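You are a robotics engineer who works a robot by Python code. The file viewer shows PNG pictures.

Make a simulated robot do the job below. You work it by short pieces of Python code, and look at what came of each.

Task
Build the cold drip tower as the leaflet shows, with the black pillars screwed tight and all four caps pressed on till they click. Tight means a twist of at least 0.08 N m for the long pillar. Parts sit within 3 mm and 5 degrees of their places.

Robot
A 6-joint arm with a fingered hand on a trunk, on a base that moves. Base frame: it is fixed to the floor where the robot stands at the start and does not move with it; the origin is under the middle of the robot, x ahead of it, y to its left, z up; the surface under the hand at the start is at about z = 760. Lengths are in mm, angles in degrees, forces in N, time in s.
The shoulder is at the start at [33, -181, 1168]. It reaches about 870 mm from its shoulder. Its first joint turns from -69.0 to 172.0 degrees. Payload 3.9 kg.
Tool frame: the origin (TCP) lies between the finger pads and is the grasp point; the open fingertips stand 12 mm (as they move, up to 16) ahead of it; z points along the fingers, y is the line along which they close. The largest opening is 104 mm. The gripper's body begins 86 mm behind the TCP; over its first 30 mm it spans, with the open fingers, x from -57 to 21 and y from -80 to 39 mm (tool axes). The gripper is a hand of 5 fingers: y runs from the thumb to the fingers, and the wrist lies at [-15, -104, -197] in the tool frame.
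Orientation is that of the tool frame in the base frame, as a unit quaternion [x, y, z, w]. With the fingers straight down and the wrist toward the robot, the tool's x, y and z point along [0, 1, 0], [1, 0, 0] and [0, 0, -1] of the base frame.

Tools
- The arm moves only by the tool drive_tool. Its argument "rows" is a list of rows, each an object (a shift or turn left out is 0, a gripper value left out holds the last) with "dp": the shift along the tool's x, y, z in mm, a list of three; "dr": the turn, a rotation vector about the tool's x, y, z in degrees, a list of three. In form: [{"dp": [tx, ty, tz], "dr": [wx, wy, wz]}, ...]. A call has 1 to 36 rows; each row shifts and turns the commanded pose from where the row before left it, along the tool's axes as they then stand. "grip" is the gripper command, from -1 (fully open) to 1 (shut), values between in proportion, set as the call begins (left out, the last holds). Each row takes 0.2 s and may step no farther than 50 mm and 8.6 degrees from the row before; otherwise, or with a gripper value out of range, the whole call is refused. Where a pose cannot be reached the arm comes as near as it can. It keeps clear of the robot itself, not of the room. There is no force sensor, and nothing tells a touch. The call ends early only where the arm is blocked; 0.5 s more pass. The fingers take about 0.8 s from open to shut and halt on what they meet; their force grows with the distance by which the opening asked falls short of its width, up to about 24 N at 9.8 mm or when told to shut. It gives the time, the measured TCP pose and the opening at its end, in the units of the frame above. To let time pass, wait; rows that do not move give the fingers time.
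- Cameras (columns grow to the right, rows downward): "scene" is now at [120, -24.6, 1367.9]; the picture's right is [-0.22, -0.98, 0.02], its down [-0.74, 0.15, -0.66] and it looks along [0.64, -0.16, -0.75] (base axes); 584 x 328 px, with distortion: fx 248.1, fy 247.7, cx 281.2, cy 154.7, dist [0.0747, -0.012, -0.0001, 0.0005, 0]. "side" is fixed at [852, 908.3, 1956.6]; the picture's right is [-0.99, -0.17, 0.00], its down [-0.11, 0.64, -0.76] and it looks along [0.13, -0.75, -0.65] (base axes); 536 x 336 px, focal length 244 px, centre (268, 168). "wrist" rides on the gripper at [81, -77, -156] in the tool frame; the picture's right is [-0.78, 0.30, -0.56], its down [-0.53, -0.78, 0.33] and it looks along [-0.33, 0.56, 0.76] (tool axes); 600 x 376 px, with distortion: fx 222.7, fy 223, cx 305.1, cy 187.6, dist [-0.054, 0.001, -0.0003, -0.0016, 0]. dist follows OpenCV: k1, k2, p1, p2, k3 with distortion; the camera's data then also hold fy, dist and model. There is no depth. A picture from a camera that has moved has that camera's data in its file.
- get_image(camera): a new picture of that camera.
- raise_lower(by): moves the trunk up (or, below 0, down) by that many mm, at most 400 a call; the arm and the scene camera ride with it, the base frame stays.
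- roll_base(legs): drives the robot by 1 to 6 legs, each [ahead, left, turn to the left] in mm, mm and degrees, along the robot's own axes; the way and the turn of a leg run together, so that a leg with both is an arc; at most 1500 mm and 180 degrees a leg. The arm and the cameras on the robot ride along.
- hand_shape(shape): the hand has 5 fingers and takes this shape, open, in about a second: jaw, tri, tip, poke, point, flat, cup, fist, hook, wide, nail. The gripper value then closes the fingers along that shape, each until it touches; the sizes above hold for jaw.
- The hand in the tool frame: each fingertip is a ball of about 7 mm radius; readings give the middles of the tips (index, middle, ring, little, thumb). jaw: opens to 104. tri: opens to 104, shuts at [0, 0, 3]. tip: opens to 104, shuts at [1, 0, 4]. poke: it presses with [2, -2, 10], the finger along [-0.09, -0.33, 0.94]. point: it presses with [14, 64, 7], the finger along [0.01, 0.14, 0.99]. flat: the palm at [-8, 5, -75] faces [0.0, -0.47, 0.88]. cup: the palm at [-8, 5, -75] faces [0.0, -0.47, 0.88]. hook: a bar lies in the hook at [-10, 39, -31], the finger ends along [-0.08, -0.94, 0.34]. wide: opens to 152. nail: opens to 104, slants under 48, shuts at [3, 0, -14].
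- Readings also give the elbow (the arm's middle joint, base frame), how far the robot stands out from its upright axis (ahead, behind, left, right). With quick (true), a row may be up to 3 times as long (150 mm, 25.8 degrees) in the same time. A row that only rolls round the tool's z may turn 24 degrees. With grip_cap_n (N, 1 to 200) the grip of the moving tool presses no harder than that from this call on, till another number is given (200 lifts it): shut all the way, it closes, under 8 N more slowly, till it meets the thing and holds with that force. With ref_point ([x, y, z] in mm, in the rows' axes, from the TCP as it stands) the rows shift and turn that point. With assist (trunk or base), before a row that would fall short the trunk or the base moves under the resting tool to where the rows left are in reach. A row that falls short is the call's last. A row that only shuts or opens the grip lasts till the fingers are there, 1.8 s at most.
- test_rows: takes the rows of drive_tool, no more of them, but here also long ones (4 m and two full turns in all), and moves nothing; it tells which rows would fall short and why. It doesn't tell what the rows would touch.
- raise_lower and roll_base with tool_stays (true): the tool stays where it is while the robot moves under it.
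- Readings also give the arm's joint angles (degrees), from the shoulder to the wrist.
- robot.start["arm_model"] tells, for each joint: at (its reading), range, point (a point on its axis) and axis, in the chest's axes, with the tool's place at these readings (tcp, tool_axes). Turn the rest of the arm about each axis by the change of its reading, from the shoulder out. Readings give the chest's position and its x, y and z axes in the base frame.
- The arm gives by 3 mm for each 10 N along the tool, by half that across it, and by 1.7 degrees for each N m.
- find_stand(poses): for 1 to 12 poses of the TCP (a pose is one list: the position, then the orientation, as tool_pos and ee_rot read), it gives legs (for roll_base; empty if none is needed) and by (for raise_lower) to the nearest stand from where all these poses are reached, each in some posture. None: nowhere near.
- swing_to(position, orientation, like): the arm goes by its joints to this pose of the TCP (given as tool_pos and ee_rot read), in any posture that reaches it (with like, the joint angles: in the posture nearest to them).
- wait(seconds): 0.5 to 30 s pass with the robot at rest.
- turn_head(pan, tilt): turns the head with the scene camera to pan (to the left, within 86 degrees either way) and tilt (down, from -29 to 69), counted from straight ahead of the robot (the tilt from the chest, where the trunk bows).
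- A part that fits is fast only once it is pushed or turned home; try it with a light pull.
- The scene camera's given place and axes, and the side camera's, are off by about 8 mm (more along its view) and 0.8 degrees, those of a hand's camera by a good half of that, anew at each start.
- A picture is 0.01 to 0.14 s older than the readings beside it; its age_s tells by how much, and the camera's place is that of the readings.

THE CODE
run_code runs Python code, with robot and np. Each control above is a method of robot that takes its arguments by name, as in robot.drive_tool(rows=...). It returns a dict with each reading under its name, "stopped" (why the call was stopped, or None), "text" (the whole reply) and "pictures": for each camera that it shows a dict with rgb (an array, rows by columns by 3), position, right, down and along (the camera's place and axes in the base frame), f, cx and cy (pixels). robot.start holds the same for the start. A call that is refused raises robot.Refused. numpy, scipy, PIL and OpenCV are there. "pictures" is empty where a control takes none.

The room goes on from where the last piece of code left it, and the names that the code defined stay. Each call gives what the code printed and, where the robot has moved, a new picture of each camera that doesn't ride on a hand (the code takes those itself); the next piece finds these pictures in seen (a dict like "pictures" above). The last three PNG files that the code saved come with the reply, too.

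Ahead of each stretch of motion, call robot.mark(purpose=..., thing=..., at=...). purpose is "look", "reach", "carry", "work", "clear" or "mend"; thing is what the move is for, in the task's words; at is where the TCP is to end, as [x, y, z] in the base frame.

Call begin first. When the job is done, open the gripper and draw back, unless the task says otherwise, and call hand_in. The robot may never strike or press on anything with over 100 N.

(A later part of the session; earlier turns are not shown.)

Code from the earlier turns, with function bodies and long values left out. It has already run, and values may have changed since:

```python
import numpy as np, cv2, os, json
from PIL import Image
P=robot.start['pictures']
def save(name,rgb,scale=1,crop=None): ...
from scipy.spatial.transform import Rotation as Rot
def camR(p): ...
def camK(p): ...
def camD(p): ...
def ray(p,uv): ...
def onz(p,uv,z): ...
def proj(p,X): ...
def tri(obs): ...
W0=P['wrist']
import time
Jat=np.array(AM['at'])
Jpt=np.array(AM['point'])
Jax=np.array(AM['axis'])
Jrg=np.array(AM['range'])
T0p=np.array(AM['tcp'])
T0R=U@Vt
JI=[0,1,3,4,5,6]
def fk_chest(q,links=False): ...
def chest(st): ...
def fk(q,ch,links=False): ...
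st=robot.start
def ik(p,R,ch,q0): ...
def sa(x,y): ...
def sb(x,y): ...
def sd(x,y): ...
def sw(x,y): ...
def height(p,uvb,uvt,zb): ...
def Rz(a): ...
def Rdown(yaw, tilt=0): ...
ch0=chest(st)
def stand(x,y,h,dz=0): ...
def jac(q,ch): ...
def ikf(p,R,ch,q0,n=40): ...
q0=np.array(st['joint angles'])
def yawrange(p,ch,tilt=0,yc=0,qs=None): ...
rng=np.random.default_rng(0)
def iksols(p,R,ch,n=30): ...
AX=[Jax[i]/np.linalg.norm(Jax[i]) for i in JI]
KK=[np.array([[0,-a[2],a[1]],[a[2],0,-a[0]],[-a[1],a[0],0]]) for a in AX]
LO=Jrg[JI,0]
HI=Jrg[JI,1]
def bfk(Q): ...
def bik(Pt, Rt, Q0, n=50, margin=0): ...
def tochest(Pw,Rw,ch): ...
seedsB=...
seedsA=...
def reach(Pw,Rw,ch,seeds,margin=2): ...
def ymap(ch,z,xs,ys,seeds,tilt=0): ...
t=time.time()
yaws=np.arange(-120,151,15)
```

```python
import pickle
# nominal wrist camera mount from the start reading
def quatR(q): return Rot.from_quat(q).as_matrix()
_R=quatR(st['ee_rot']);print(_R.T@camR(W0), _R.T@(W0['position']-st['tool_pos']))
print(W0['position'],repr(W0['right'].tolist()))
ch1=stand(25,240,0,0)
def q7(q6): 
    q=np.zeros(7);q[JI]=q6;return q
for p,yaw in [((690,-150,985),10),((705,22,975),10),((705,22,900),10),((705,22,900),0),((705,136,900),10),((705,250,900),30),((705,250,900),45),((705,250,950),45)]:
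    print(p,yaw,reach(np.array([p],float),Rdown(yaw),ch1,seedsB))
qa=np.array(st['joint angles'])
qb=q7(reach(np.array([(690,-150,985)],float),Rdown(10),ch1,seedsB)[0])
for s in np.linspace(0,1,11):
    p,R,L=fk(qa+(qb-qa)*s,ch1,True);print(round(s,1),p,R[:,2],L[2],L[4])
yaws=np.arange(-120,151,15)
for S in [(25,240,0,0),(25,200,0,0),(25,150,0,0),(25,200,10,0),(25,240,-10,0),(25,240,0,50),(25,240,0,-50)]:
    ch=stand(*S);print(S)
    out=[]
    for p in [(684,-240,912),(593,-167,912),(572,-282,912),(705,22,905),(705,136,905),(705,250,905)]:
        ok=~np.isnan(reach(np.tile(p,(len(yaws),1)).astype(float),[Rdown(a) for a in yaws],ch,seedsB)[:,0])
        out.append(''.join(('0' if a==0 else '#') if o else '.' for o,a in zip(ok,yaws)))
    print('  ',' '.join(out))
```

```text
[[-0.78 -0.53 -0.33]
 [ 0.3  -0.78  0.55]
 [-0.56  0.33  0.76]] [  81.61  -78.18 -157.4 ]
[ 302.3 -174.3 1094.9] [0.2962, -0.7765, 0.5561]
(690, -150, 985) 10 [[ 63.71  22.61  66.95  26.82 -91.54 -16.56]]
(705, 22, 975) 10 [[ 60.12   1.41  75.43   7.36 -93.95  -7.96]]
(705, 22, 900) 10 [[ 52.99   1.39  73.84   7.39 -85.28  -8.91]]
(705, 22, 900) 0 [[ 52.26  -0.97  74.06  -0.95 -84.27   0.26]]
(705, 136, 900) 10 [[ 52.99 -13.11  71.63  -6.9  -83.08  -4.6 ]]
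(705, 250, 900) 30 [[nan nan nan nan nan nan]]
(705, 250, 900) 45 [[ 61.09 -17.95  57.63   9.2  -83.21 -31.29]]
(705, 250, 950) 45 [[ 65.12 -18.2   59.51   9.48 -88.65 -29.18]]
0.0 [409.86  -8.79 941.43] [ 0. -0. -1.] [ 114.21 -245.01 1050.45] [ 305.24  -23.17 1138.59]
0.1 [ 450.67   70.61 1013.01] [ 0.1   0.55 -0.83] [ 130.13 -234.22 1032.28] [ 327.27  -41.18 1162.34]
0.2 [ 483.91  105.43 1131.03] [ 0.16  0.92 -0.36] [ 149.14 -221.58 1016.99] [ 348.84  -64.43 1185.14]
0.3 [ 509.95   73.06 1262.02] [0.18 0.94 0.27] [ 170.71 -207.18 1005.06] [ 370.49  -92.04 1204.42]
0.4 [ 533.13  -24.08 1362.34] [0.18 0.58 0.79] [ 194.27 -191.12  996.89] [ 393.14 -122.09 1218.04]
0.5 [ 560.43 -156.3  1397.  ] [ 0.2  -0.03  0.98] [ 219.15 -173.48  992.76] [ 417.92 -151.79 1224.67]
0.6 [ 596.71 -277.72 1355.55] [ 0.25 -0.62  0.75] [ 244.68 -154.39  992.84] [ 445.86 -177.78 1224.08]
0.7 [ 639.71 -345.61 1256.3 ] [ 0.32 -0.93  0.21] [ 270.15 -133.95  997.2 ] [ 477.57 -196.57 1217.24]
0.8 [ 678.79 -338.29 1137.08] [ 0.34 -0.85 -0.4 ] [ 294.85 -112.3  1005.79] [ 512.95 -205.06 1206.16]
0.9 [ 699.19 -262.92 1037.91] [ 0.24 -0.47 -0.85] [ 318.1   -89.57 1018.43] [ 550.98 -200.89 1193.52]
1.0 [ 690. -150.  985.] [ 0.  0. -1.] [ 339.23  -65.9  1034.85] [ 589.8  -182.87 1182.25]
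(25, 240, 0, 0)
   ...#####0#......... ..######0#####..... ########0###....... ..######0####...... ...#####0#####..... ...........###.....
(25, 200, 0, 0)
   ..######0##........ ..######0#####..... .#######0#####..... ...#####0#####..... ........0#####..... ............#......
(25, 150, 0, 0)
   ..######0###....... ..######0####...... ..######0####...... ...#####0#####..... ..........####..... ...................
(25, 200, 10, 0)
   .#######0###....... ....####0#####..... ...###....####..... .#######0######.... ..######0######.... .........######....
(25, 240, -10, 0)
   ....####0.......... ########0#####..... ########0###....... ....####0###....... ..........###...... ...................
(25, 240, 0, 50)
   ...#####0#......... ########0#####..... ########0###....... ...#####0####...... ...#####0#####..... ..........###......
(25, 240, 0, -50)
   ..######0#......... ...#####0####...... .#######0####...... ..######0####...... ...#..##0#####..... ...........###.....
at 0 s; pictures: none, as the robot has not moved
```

```python
LOG=[];PIC={}
ST=robot.start
def upd(r,show=True):
    global ST
    ST=r;LOG.append({k:v for k,v in r.items() if k!='pictures'})
    if show: print('t',r.get('time'),'stop',r['stopped'],'pos',r['tool_pos'],'q',r['ee_rot'],'open',r['opening'],'j',r['joint angles'])
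    return r
def snap(name,cam='wrist'):
    p=robot.get_image(camera=cam)['pictures'][cam];p=dict(p);p['st']={k:v for k,v in ST.items() if k!='pictures'};p['cam']=cam
    PIC[name]=p;pickle.dump(p,open(f'pic_{name}.pkl','wb'));return p
for n,k in(('W0','wrist'),('S0','scene'),('D0','side')):
    PIC[n]=dict(P[k]);PIC[n]['st']={k:v for k,v in st.items() if k!='pictures'};PIC[n]['cam']=k
for S in [(25,200,10,50),(25,220,5,40),(25,200,5,0),(25,220,5,0),(25,220,10,80)]:
    ch=stand(*S);print(S)
    out=[]
    for p in [(684,-240,912),(593,-167,912),(572,-282,912),(705,22,905),(705,136,905),(705,250,905)]:
        ok=~np.isnan(reach(np.tile(p,(len(yaws),1)).astype(float),[Rdown(a) for a in yaws],ch,seedsB)[:,0])
        out.append(''.join(('0' if a==0 else '#') if o else '.' for o,a in zip(ok,yaws)))
    print('  ',' '.join(out))
robot.mark(purpose='reach',thing='black pillar',at=[405,-20,937])
r=upd(robot.roll_base(legs=[[18,215,5]]));print(r['text'])
p=snap('W1');save('w.png',p['rgb'],2)
```

```text
(25, 200, 10, 50)
   .#######0###....... ...#####0######.... ..#####...####..... ..######0#####..... ...#####0######.... ........0#####.....
(25, 220, 5, 40)
   ..######0##........ ..######0#####..... ########0####...... ..######0#####..... ...#####0#####..... ..........####.....
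(25, 200, 5, 0)
   ..######0##........ ...#####0#####..... ..######0#####..... ..######0#####..... ...#####0#####..... ..........####.....
(25, 220, 5, 0)
   ..######0##........ ...#####0#####..... .#######0####...... ..######0#####..... ...#####0#####..... ..........####.....
(25, 220, 10, 80)
   ..######0##........ ..######0######.... ########0####...... ..######0#####..... ...#####0######.... .......#0#####.....
t 2.3 stop None pos [410.7, -2.3, 939.0] q [0.677, 0.736, 0.0, -0.001] open 103.6 j [15.2, 67.9, 0.0, 133.8, -123.9, 84.7, -139.9]
time: 2.3
tool_pos: [410.7, -2.3, 939.0]
ee_rot: [0.677, 0.736, 0.0, -0.001]
opening: 103.6
shape: jaw
fingertips: [[5.9, 57.6, 2.1], [-11.0, 58.7, 4.1], [-28.4, 58.7, 0.9], [-43.5, 57.0, -19.1], [0.0, -58.7, 2.1]]
joint angles: [15.2, 67.9, 0.0, 133.8, -123.9, 84.7, -139.9]
elbow: [133.5, -260.4, 1049.3]
trunk travel left (down, up): [-275.0, 182.0]
robot x, y, heading: [6.4, 220.2, 4.8]
stands out: [457.0, 294.0, 284.0, 571.0]
chest position: [2.8, 214.4, 1170.2]
chest axes: [[0.9925, 0.0842, -0.0888], [-0.0842, 0.9964, 0.0035], [0.0888, 0.004, 0.996]]
head pan, tilt: [-12.7, 43.8]
at 2 s; pictures: scene, side, w.png
```

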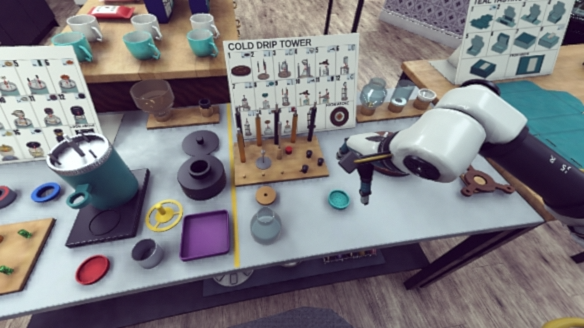

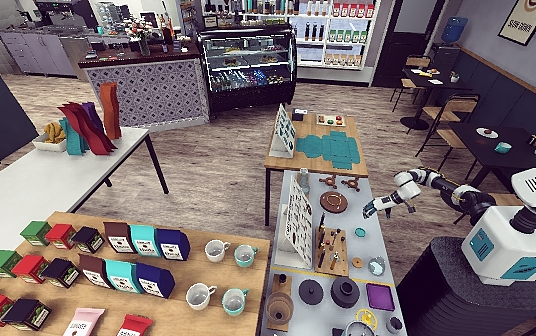

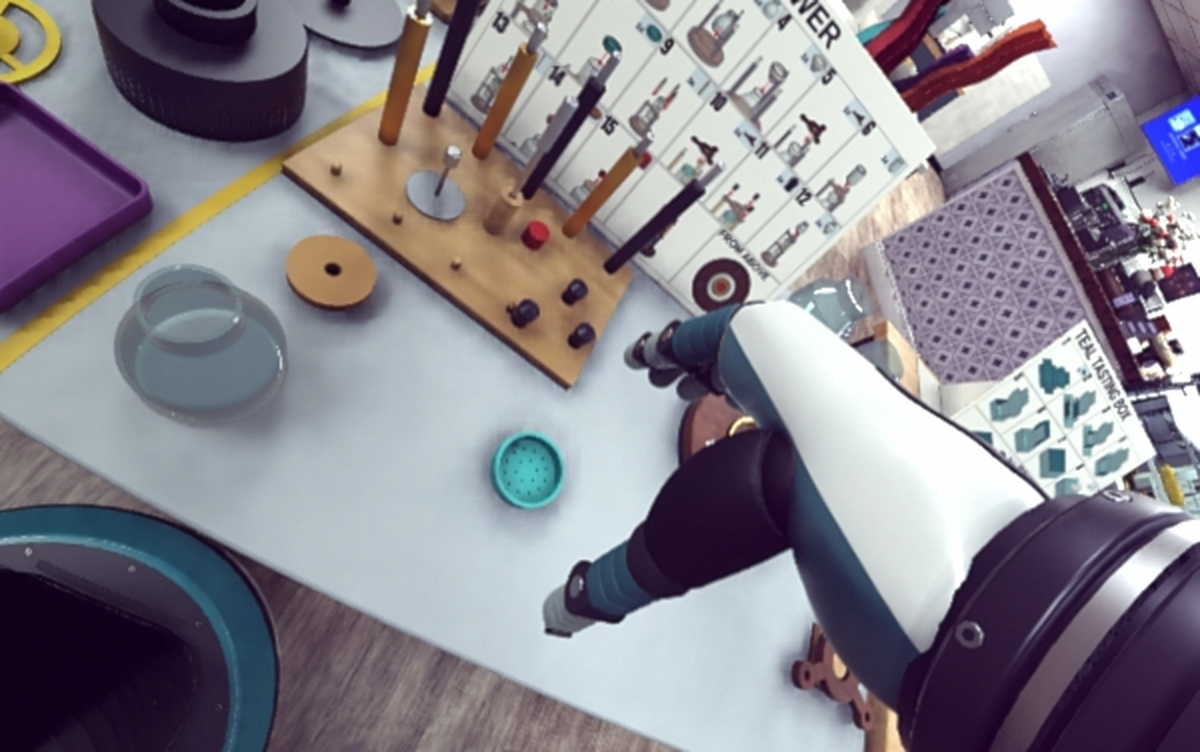

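```python
PIC['S1']=dict(seen['scene']);PIC['S1']['st']=PIC['W1']['st'];PIC['S1']['cam']='scene'
MC=np.array([81,-77,-156.])
MR=np.array([[-0.78,0.30,-0.56],[-0.53,-0.78,0.33],[-0.33,0.56,0.76]]).T
for n in('W0','W1'):
    p=PIC[n];Rt=quatR(p['st']['ee_rot']);print(p['position'],p['position']-Rt@MC,p['st']['tool_pos'],(Rt.T@camR(p)).round(4).tolist())
ch=chest(ST)
for tp,yw in [((620,-170,985),10),((640,-170,975),10),((600,-180,1000),0)]:
    print(reach(np.array([tp],float),Rdown(yw),ch,seedsB))
tp,yw=(630,-170,980),10
qb=q7(reach(np.array([tp],float),Rdown(yw),ch,seedsB)[0])
robot.mark(purpose='reach',thing='black pillar',at=list(tp))
try:
    r=upd(robot.swing_to(position=list(tp),orientation=Rot.from_matrix(Rdown(yw)).as_quat().tolist(),like=qb.tolist()))
    print(r['text'])
    p=snap('W2');save('w.png',p['rgb'],2)
except robot.Refused as e: print('refused',e)
```

```text
[ 302.3 -174.3 1094.9] [ 379.41 -255.19  938.9 ] [380.6, -255.8, 937.5] [[-0.7769, -0.5333, -0.3347], [0.2951, -0.778, 0.5546], [-0.5561, 0.3321, 0.7618]]
[ 326.4   72.  1095.3] [409.65  -2.09 939.08] [410.7, -2.3, 939.0] [[-0.7769, -0.5347, -0.3324], [0.2952, -0.7757, 0.5577], [-0.5561, 0.3352, 0.7605]]
[[ 47.98  37.57  89.91  40.7  -95.97  -3.86]]
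[[ 51.01  34.31  83.68  37.02 -94.04  -7.49]]
[[ 45.1   40.22  96.56  37.72 -98.35   7.71]]
t 9.9 stop None pos [630.5, -169.5, 979.1] q [0.642, 0.766, 0.0, -0.003] open 103.5 j [49.3, 36.0, 0.0, 88.0, 38.9, -95.9, -5.0]
time: 9.9
tool_pos: [630.5, -169.5, 979.1]
ee_rot: [0.642, 0.766, 0.0, -0.003]
opening: 103.5
shape: jaw
fingertips: [[5.9, 57.6, 2.1], [-11.0, 58.7, 4.1], [-28.4, 58.7, 0.9], [-43.5, 57.0, -19.1], [0.0, -58.7, 2.1]]
joint angles: [49.3, 36.0, 0.0, 88.0, 38.9, -95.9, -5.0]
elbow: [280.0, -132.2, 997.2]
trunk travel left (down, up): [-275.0, 182.0]
robot x, y, heading: [6.4, 220.1, 4.8]
stands out: [664.0, 294.0, 284.0, 501.0]
chest position: [5.6, 214.4, 1170.0]
chest axes: [[0.9924, 0.0842, -0.09], [-0.0842, 0.9964, 0.0035], [0.09, 0.0041, 0.9959]]
head pan, tilt: [-12.7, 43.8]
at 10 s; pictures: scene, side, w.png
```

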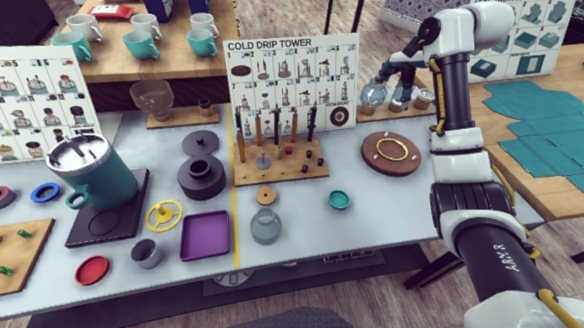

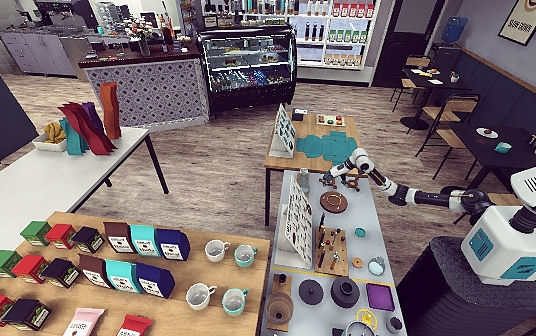

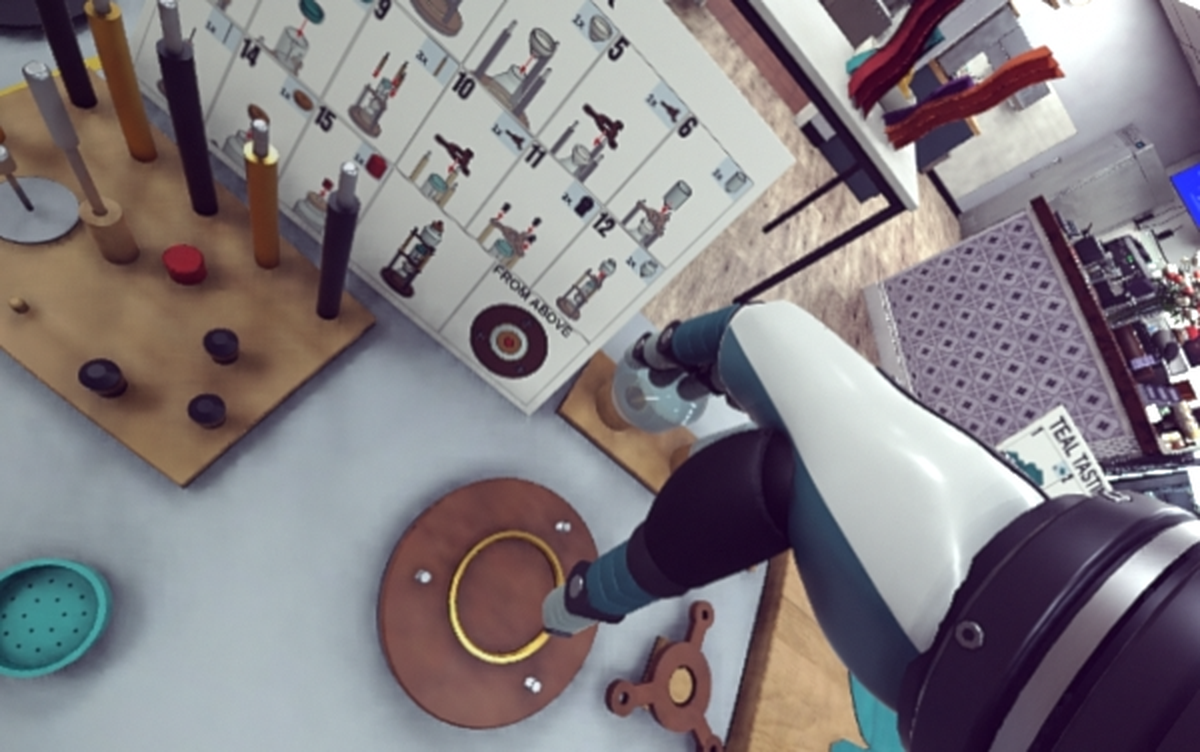

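```python
PIC['S2']=dict(seen['scene']);PIC['S2']['st']=PIC['W2']['st'];PIC['S2']['cam']='scene'
p=PIC['W2'];Rt=quatR(p['st']['ee_rot']);print(p['position'],p['position']-Rt@MC,p['st']['tool_pos'],(Rdown(10).T@camR(p)).round(4).tolist())
def warp(p,O,U,V,w,h,s,interp=cv2.INTER_LANCZOS4):
    u,v=np.meshgrid(np.arange(int(w*s))/s,np.arange(int(h*s))/s)
    X=np.array(O,float)+u[...,None]*np.array(U,float)+v[...,None]*np.array(V,float)
    Xc=(X.reshape(-1,3)-p['position'])@camR(p);n=Xc[:,:2]/np.maximum(Xc[:,2:],1e-3);k=camD(p);r2=(n**2).sum(1)
    f=1+k[0]*r2+k[1]*r2**2
    x=n[:,0]*f+2*k[2]*n[:,0]*n[:,1]+k[3]*(r2+2*n[:,0]**2);y=n[:,1]*f+k[2]*(r2+2*n[:,1]**2)+2*k[3]*n[:,0]*n[:,1]
    K=camK(p);mx=(x*K[0,0]+K[0,2]);my=(y*K[1,1]+K[1,2]);mx[r2>5]=-10
    return cv2.remap(np.asarray(p['rgb']),mx.reshape(u.shape).astype(np.float32),my.reshape(u.shape).astype(np.float32),interp)
print(tri([(PIC['W1'],sw(935,150)),(PIC['W2'],sw(794,159))]))
print(tri([(PIC['W0'],sw(557,170)),(PIC['W2'],sw(528,411))]))
LV=np.array([-145,0,-265.]);LV/=np.linalg.norm(LV)
LO_=np.array([900,275,1025.])
save('l.png',warp(PIC['W2'],LO_+np.array([0,-170,0]),[0,-1,0],LV,270,310,4))
# does a second picture carry different grain?
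a=snap('W2b')['rgb'].astype(float);print(np.abs(a-PIC['W2']['rgb']).mean())
```

```text
[ 538.7 -104.8 1135.3] [ 627.95 -170.49  978.63] [630.5, -169.5, 979.1] [[-0.7786, -0.5336, -0.3301], [0.2975, -0.7772, 0.5545], [-0.5525, 0.3336, 0.7639]]
(array([ 873.26, -165.49, 1025.95]), [array([ 0.1, -0.2]), array([-0.1,  0.3])])
(array([ 735.38, -168.04,  762.98]), [array([-0.6, -0.2]), array([0.7, 0.3])])
10.967012411347518
at 10 s; pictures: l.png
```

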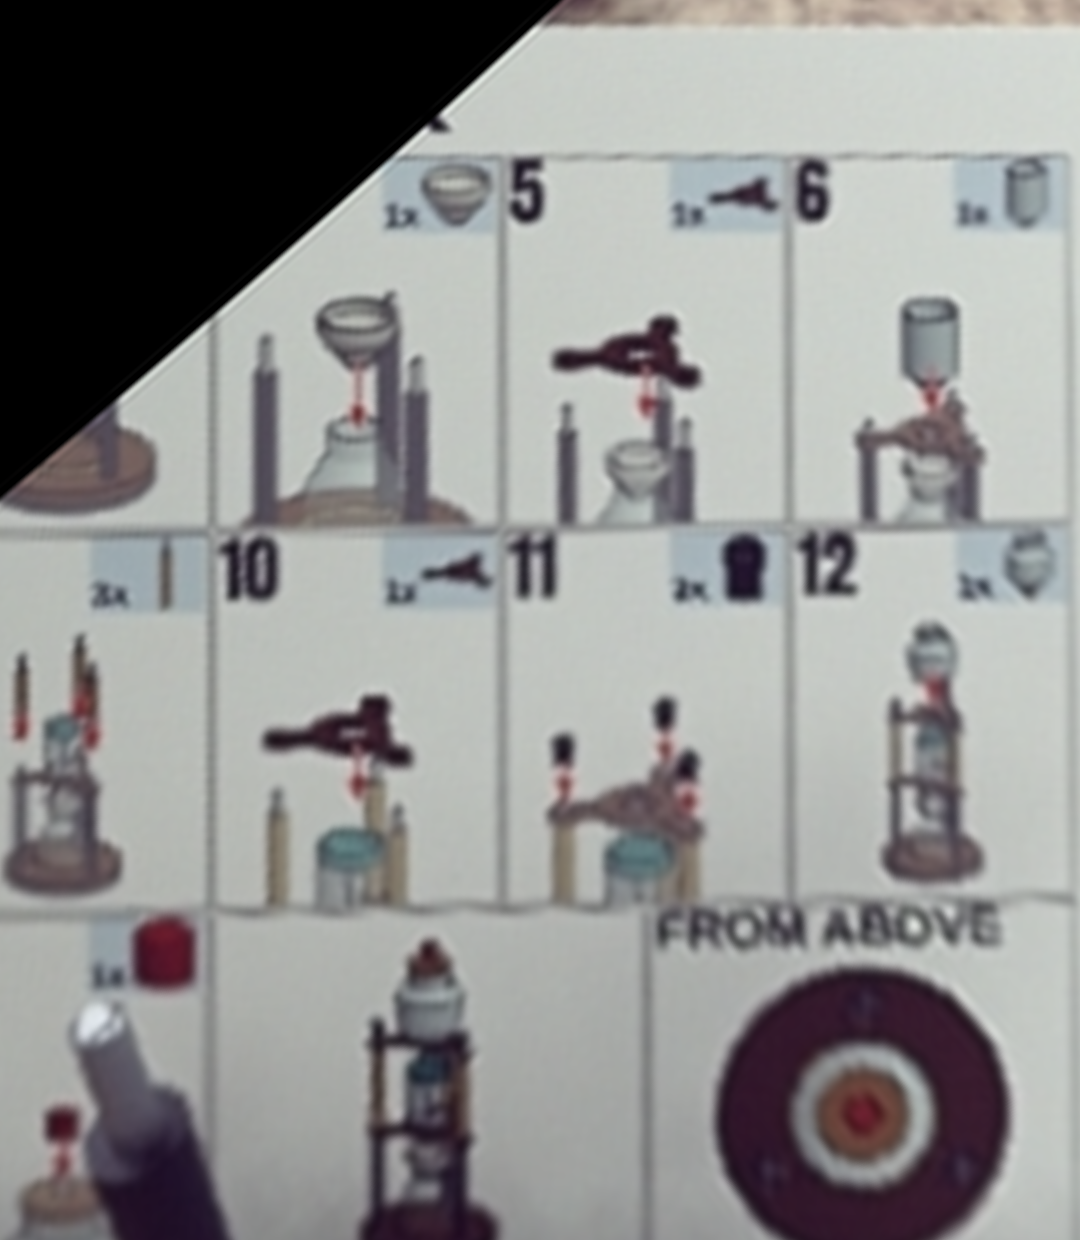

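```python
print(PIC['W2b']['position'],PIC['W2b']['right'],PIC['W2']['right'])
CMD=[np.array([630,-170,980.]),Rdown(10)]
def rotv(R): return np.degrees(Rot.from_matrix(R).as_rotvec())
def mkrows(poses,start=None):
    p0,R0=start or CMD;rows=[]
    for p,R in poses:
        rows.append({'dp':[round(float(v),3) for v in R0.T@(p-p0)],'dr':[round(float(v),3) for v in rotv(R0.T@R)]});p0,R0=p,R
    return rows
def plan(wps,v=40,w=7.5,blend=25,start=None,ramp=2.0):
    # wps: list of (pos,R); v mm per row, w deg per row; corners rounded, speed ramped
    pts=[start or CMD]+[(np.array(p,float),R) for p,R in wps]
    Pd=[pts[0][0]];Qd=[pts[0][1]]
    for (pa,Ra),(pb,Rb) in zip(pts[:-1],pts[1:]):
        rv=Rot.from_matrix(Ra.T@Rb).as_rotvec();n=max(2,int(max(np.linalg.norm(pb-pa),np.degrees(np.linalg.norm(rv))*v/w)*2))
        for s in np.arange(1,n+1)/n: Pd.append(pa+(pb-pa)*s);Qd.append(Ra@Rot.from_rotvec(rv*s).as_matrix())
    Pd=np.array(Pd);N=len(Pd)
    if len(wps)>1 and blend>0:
        Ps=Pd.copy()
        for i in range(N):
            h=min(int(blend*2),i,N-1-i);Ps[i]=Pd[i-h:i+h+1].mean(0)
        Pd=Ps
    dl=np.array([max(np.linalg.norm(Pd[i+1]-Pd[i])/v,np.linalg.norm(rotv(Qd[i].T@Qd[i+1]))/w,1e-9) for i in range(N-1)])
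    L=np.r_[0,np.cumsum(dl)];n=1
    while True:
        prof=np.minimum(1,np.minimum(np.arange(1,n+1),np.arange(n,0,-1))/(ramp+.5))
        if prof.sum()>=L[-1]: break
        n+=1
    s=np.cumsum(prof)/prof.sum()*L[-1];out=[]
    for x in s:
        f=np.interp(x,L,np.arange(N));i=min(int(f),N-2);a=f-i
        out.append((Pd[i]*(1-a)+Pd[i+1]*a,Qd[i]@Rot.from_rotvec(Rot.from_matrix(Qd[i].T@Qd[i+1]).as_rotvec()*a).as_matrix()))
    return out
def ikcheck(poses,ch=None,q=None,verbose=True):
    ch=ch or chest(ST);Q=np.array(ST['joint angles'] if q is None else q,float)[JI][None];worst=0;mm=1e9
    for p,R in poses:
        Pc,Rc=tochest(p,R,ch);Q,e=bik(Pc,Rc,Q,30);worst=max(worst,e[0]);mm=min(mm,(Q-LO).min(),(HI-Q).min())
    if verbose: print('ik worst',round(worst,2),'margin',round(mm,1),'end',Q[0].round(0))
    return worst,mm
def run(poses,test=True,show=True,**kw):
    global CMD
    r=None
    for i in range(0,len(poses),36):
        ch_=poses[i:i+36];rows=mkrows(ch_)
        if test:
            t=robot.test_rows(rows=rows)['text']
            if 'would fall short' in t and 'would fall short: no' not in t: print('TEST',t);raise RuntimeError('short')
        r=upd(robot.drive_tool(rows=rows,**kw),False);kw.pop('grip',None)
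        CMD=[ch_[-1][0].copy(),ch_[-1][1].copy()]
        if r['stopped']: print('STOPPED',r['text']);break
    if show: status()
    return r
def status():
    r=ST;Rm=quatR(r['ee_rot'])
    print('t',r['time'],'stop',r['stopped'],'pos',r['tool_pos'],'err',np.array(r['tool_pos'])-CMD[0],'rot err',rotv(Rm@CMD[1].T),'open',r['opening'],'j',r['joint angles'])
def go(*wps,v=40,w=7.5,blend=25,ramp=2.0,**kw): return run(plan(list(wps),v,w,blend,ramp=ramp),**kw)
def gv(op,full=104): return float(np.clip(1-2*op/full,-1,1))
ps=plan([((655,45,985),Rdown(45))]);ikcheck(ps);print(len(ps));print(robot.test_rows(rows=mkrows(ps))['text'])
robot.mark(purpose='reach',thing='black pillar',at=[655,45,985])
r=upd(robot.hand_shape(shape='tri'));print(r['fingertips'])
p=snap('W2t');print(p['position'])
```

```text
[ 538.7 -104.8 1135.3] [ 0.43 -0.72  0.55] [ 0.43 -0.72  0.55]
ik worst 0.01 margin 8.6 end [  58.   10.   84.   33. -106.  -28.]
8
every row is in reach
fingertips at the last pose, as now bent (base frame): [[692.0, 90.0, 982.0], [704.0, 79.0, 981.0], [716.0, 67.0, 985.0], [726.0, 55.0, 1004.0], [613.0, 3.0, 983.0]]
t 10.8 stop None pos [630.5, -169.5, 979.2] q [0.642, 0.766, 0.0, -0.003] open 102.2 j [49.3, 35.9, 0.0, 88.0, 38.9, -95.8, -5.0]
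[[7.8, 57.9, 3.2], [-9.2, 59.1, 3.9], [-24.6, -7.1, -52.9], [-36.9, -10.4, -55.5], [0.0, -58.7, 2.1]]
[ 538.7 -104.7 1135.4]
at 11 s; pictures: scene, side
```

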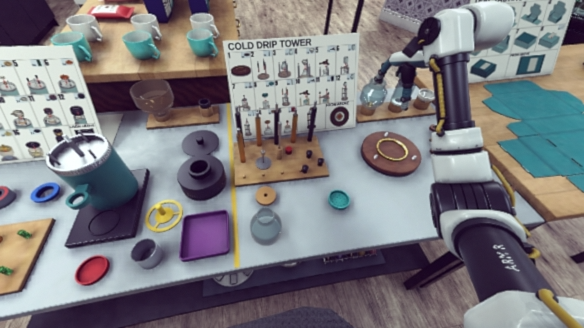

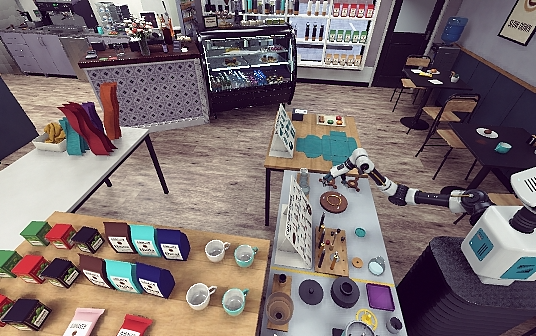

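```python
run(ps,grip=gv(50))
print(ST['fingertips'])
def snapn(name,n=4,cam='wrist'):
    ims=[]
    for i in range(n):
        p=snap(name,cam);ims.append(p['rgb'].astype(np.float32))
    p['rgb']=np.clip(np.mean(ims,0)+.5,0,255).astype(np.uint8);p['cmd']=[CMD[0].copy(),CMD[1].copy()]
    pickle.dump(p,open(f'pic_{name}.pkl','wb'));return p
p=snapn('W3');save('w.png',p['rgb'],2)
Rt=quatR(p['st']['ee_rot']);print(p['position'],p['position']-Rt@MC,p['st']['tool_pos'],(CMD[1].T@camR(p)).round(4).tolist())
LV=np.array([-138,0,-263.]);LV/=np.linalg.norm(LV)
LO_=np.array([873,272,1026.])
save('l.png',warp(PIC['W3'],LO_,[0,-1,0],LV,300,300,4))
```

```text
t 12.9 stop None pos [655.1, 45.8, 984.4] err [ 0.1  0.8 -0.6] rot err [-0.11  0.04 -0.13] open 49.8 j [58.5, 9.5, 0.0, 84.3, 32.8, -106.9, -27.7]
[[8.6, 31.3, 3.5], [-8.0, 32.9, 4.1], [-24.5, -6.9, -55.8], [-36.7, -7.5, -61.8], [0.0, -32.8, 2.8]]
[ 542.7   48.5 1140.7] [654.3   45.12 984.62] [655.1, 45.8, 984.4] [[-0.7774, -0.5322, -0.3354], [0.2952, -0.7794, 0.5526], [-0.5555, 0.3306, 0.763]]
at 13 s; pictures: scene, side, w.png, l.png
```

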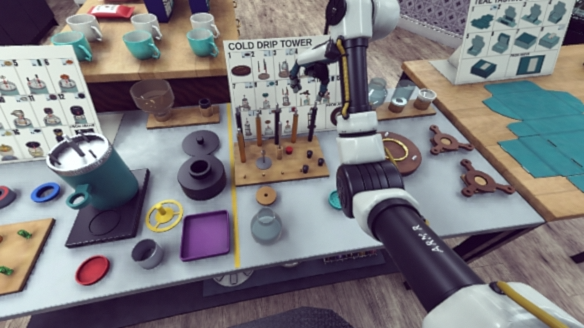

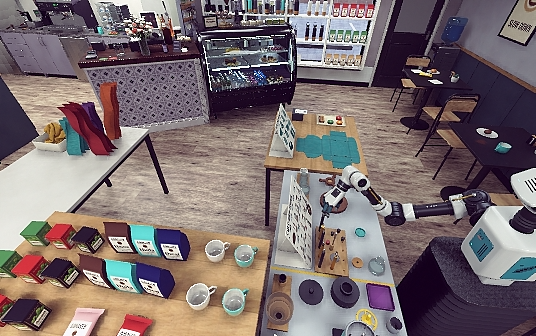

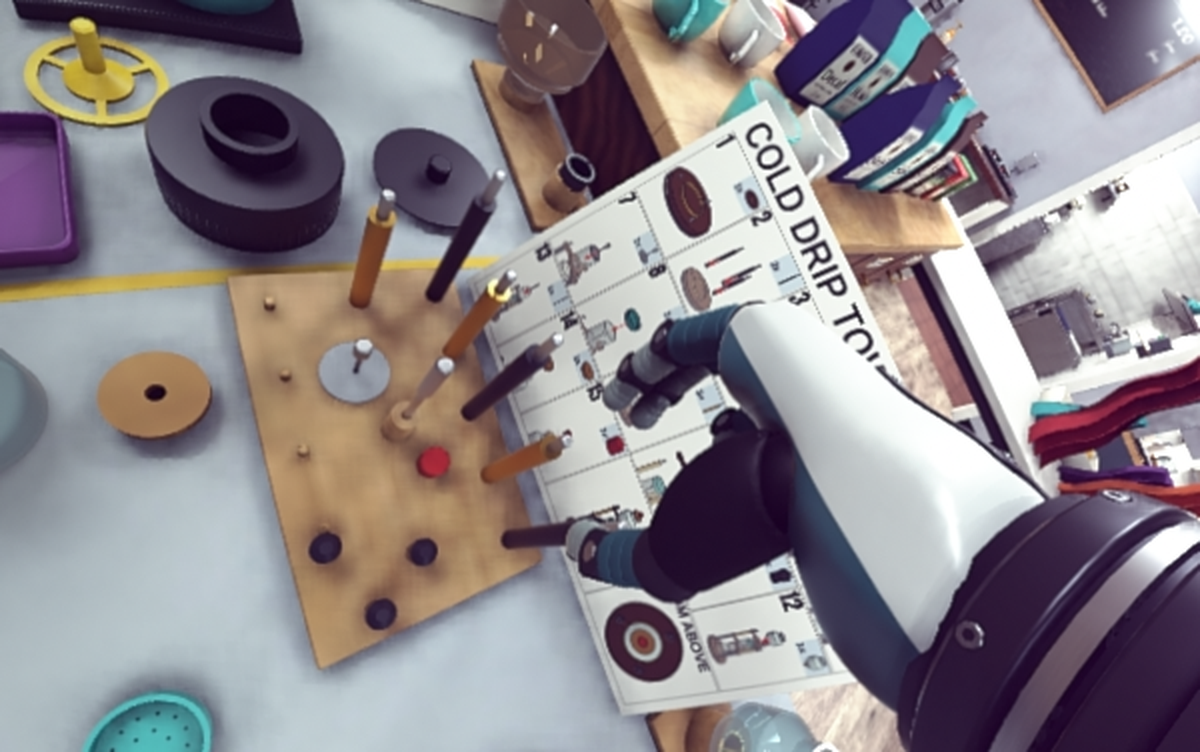

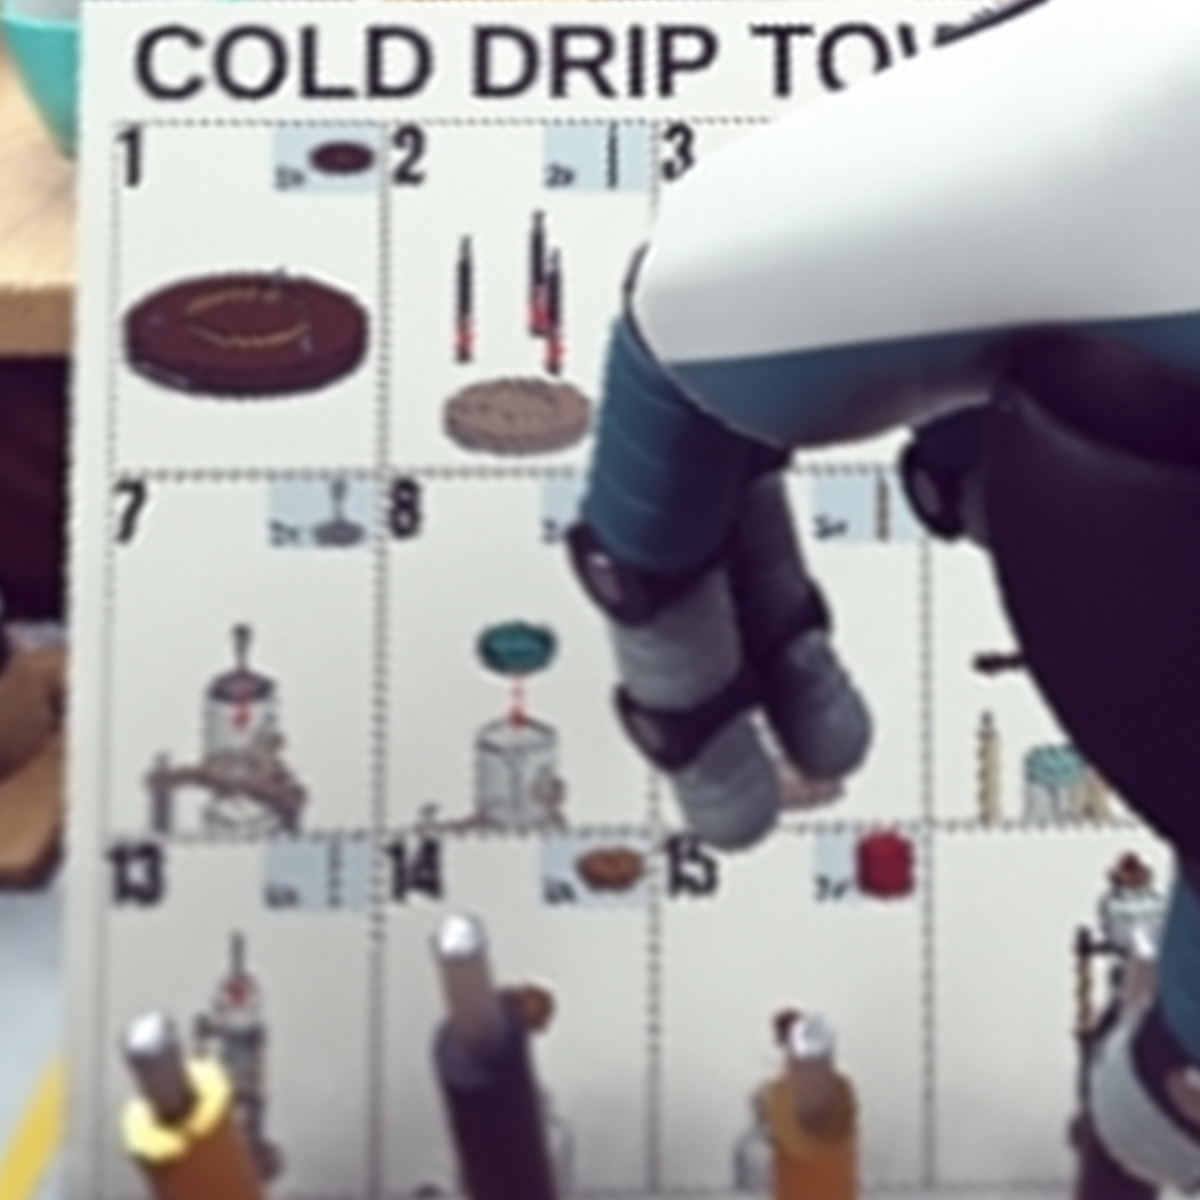

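```python
from PIL import ImageDraw
def zoom(name,p,box,s,marks=(),grid=True,gamma=1.0,lines=()):
    a=np.asarray(p['rgb']).astype(np.float32)/255
    im=Image.fromarray((a**gamma*255).astype(np.uint8)).crop(box);im=im.resize((im.width*s,im.height*s),Image.BICUBIC);d=ImageDraw.Draw(im)
    f=lambda uv:((uv[0]-box[0]+.5)*s-.5,(uv[1]-box[1]+.5)*s-.5)
    if grid:
        for x in range((box[0]//10+1)*10,box[2],10):
            X=f((x,0))[0];d.line([X,0,X,6],fill=(255,255,0));d.text((X+2,6),str(x),fill=(255,255,0))
        for y in range((box[1]//10+1)*10,box[3],10):
            Y=f((0,y))[1];d.line([0,Y,6,Y],fill=(255,255,0));d.text((8,Y-5),str(y),fill=(255,255,0))
    for m in marks:
        x,y=f(m);d.line([x-5,y,x+5,y],fill=(0,255,0));d.line([x,y-5,x,y+5],fill=(0,255,0))
    for L in lines:
        for u in L:
            x,y=f(u);d.ellipse([x-1,y-1,x+1,y+1],fill=(0,255,0))
    if name: im.save(name)
    return im
def tile(name,ims,cols=None):
    cols=cols or len(ims);w=max(i.width for i in ims);h=max(i.height for i in ims);rows=-(-len(ims)//cols)
    o=Image.new('RGB',(w*cols,h*rows))
    for k,i in enumerate(ims): o.paste(i,(w*(k%cols),h*(k//cols)))
    o.save(name)
def top(p,x0,x1,y0,y1,z,s=4):
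    # picture up = +x, right = -y
    return warp(p,[x1,y1,z],[0,-1,0],[-1,0,0],y1-y0,x1-x0,s)
tile('a.png',[Image.fromarray(top(PIC[n],420,760,-60,300,768,2)) for n in('W0','W1','W2','W3')],2)
tile('b.png',[Image.fromarray(warp(PIC[n],LO_+[0,10,0],[0,-1,0],LV,460,310,1.8)) for n in('W0','W1','W2','W3')],2)
```

```text
at 13 s; pictures: a.png, b.png
```

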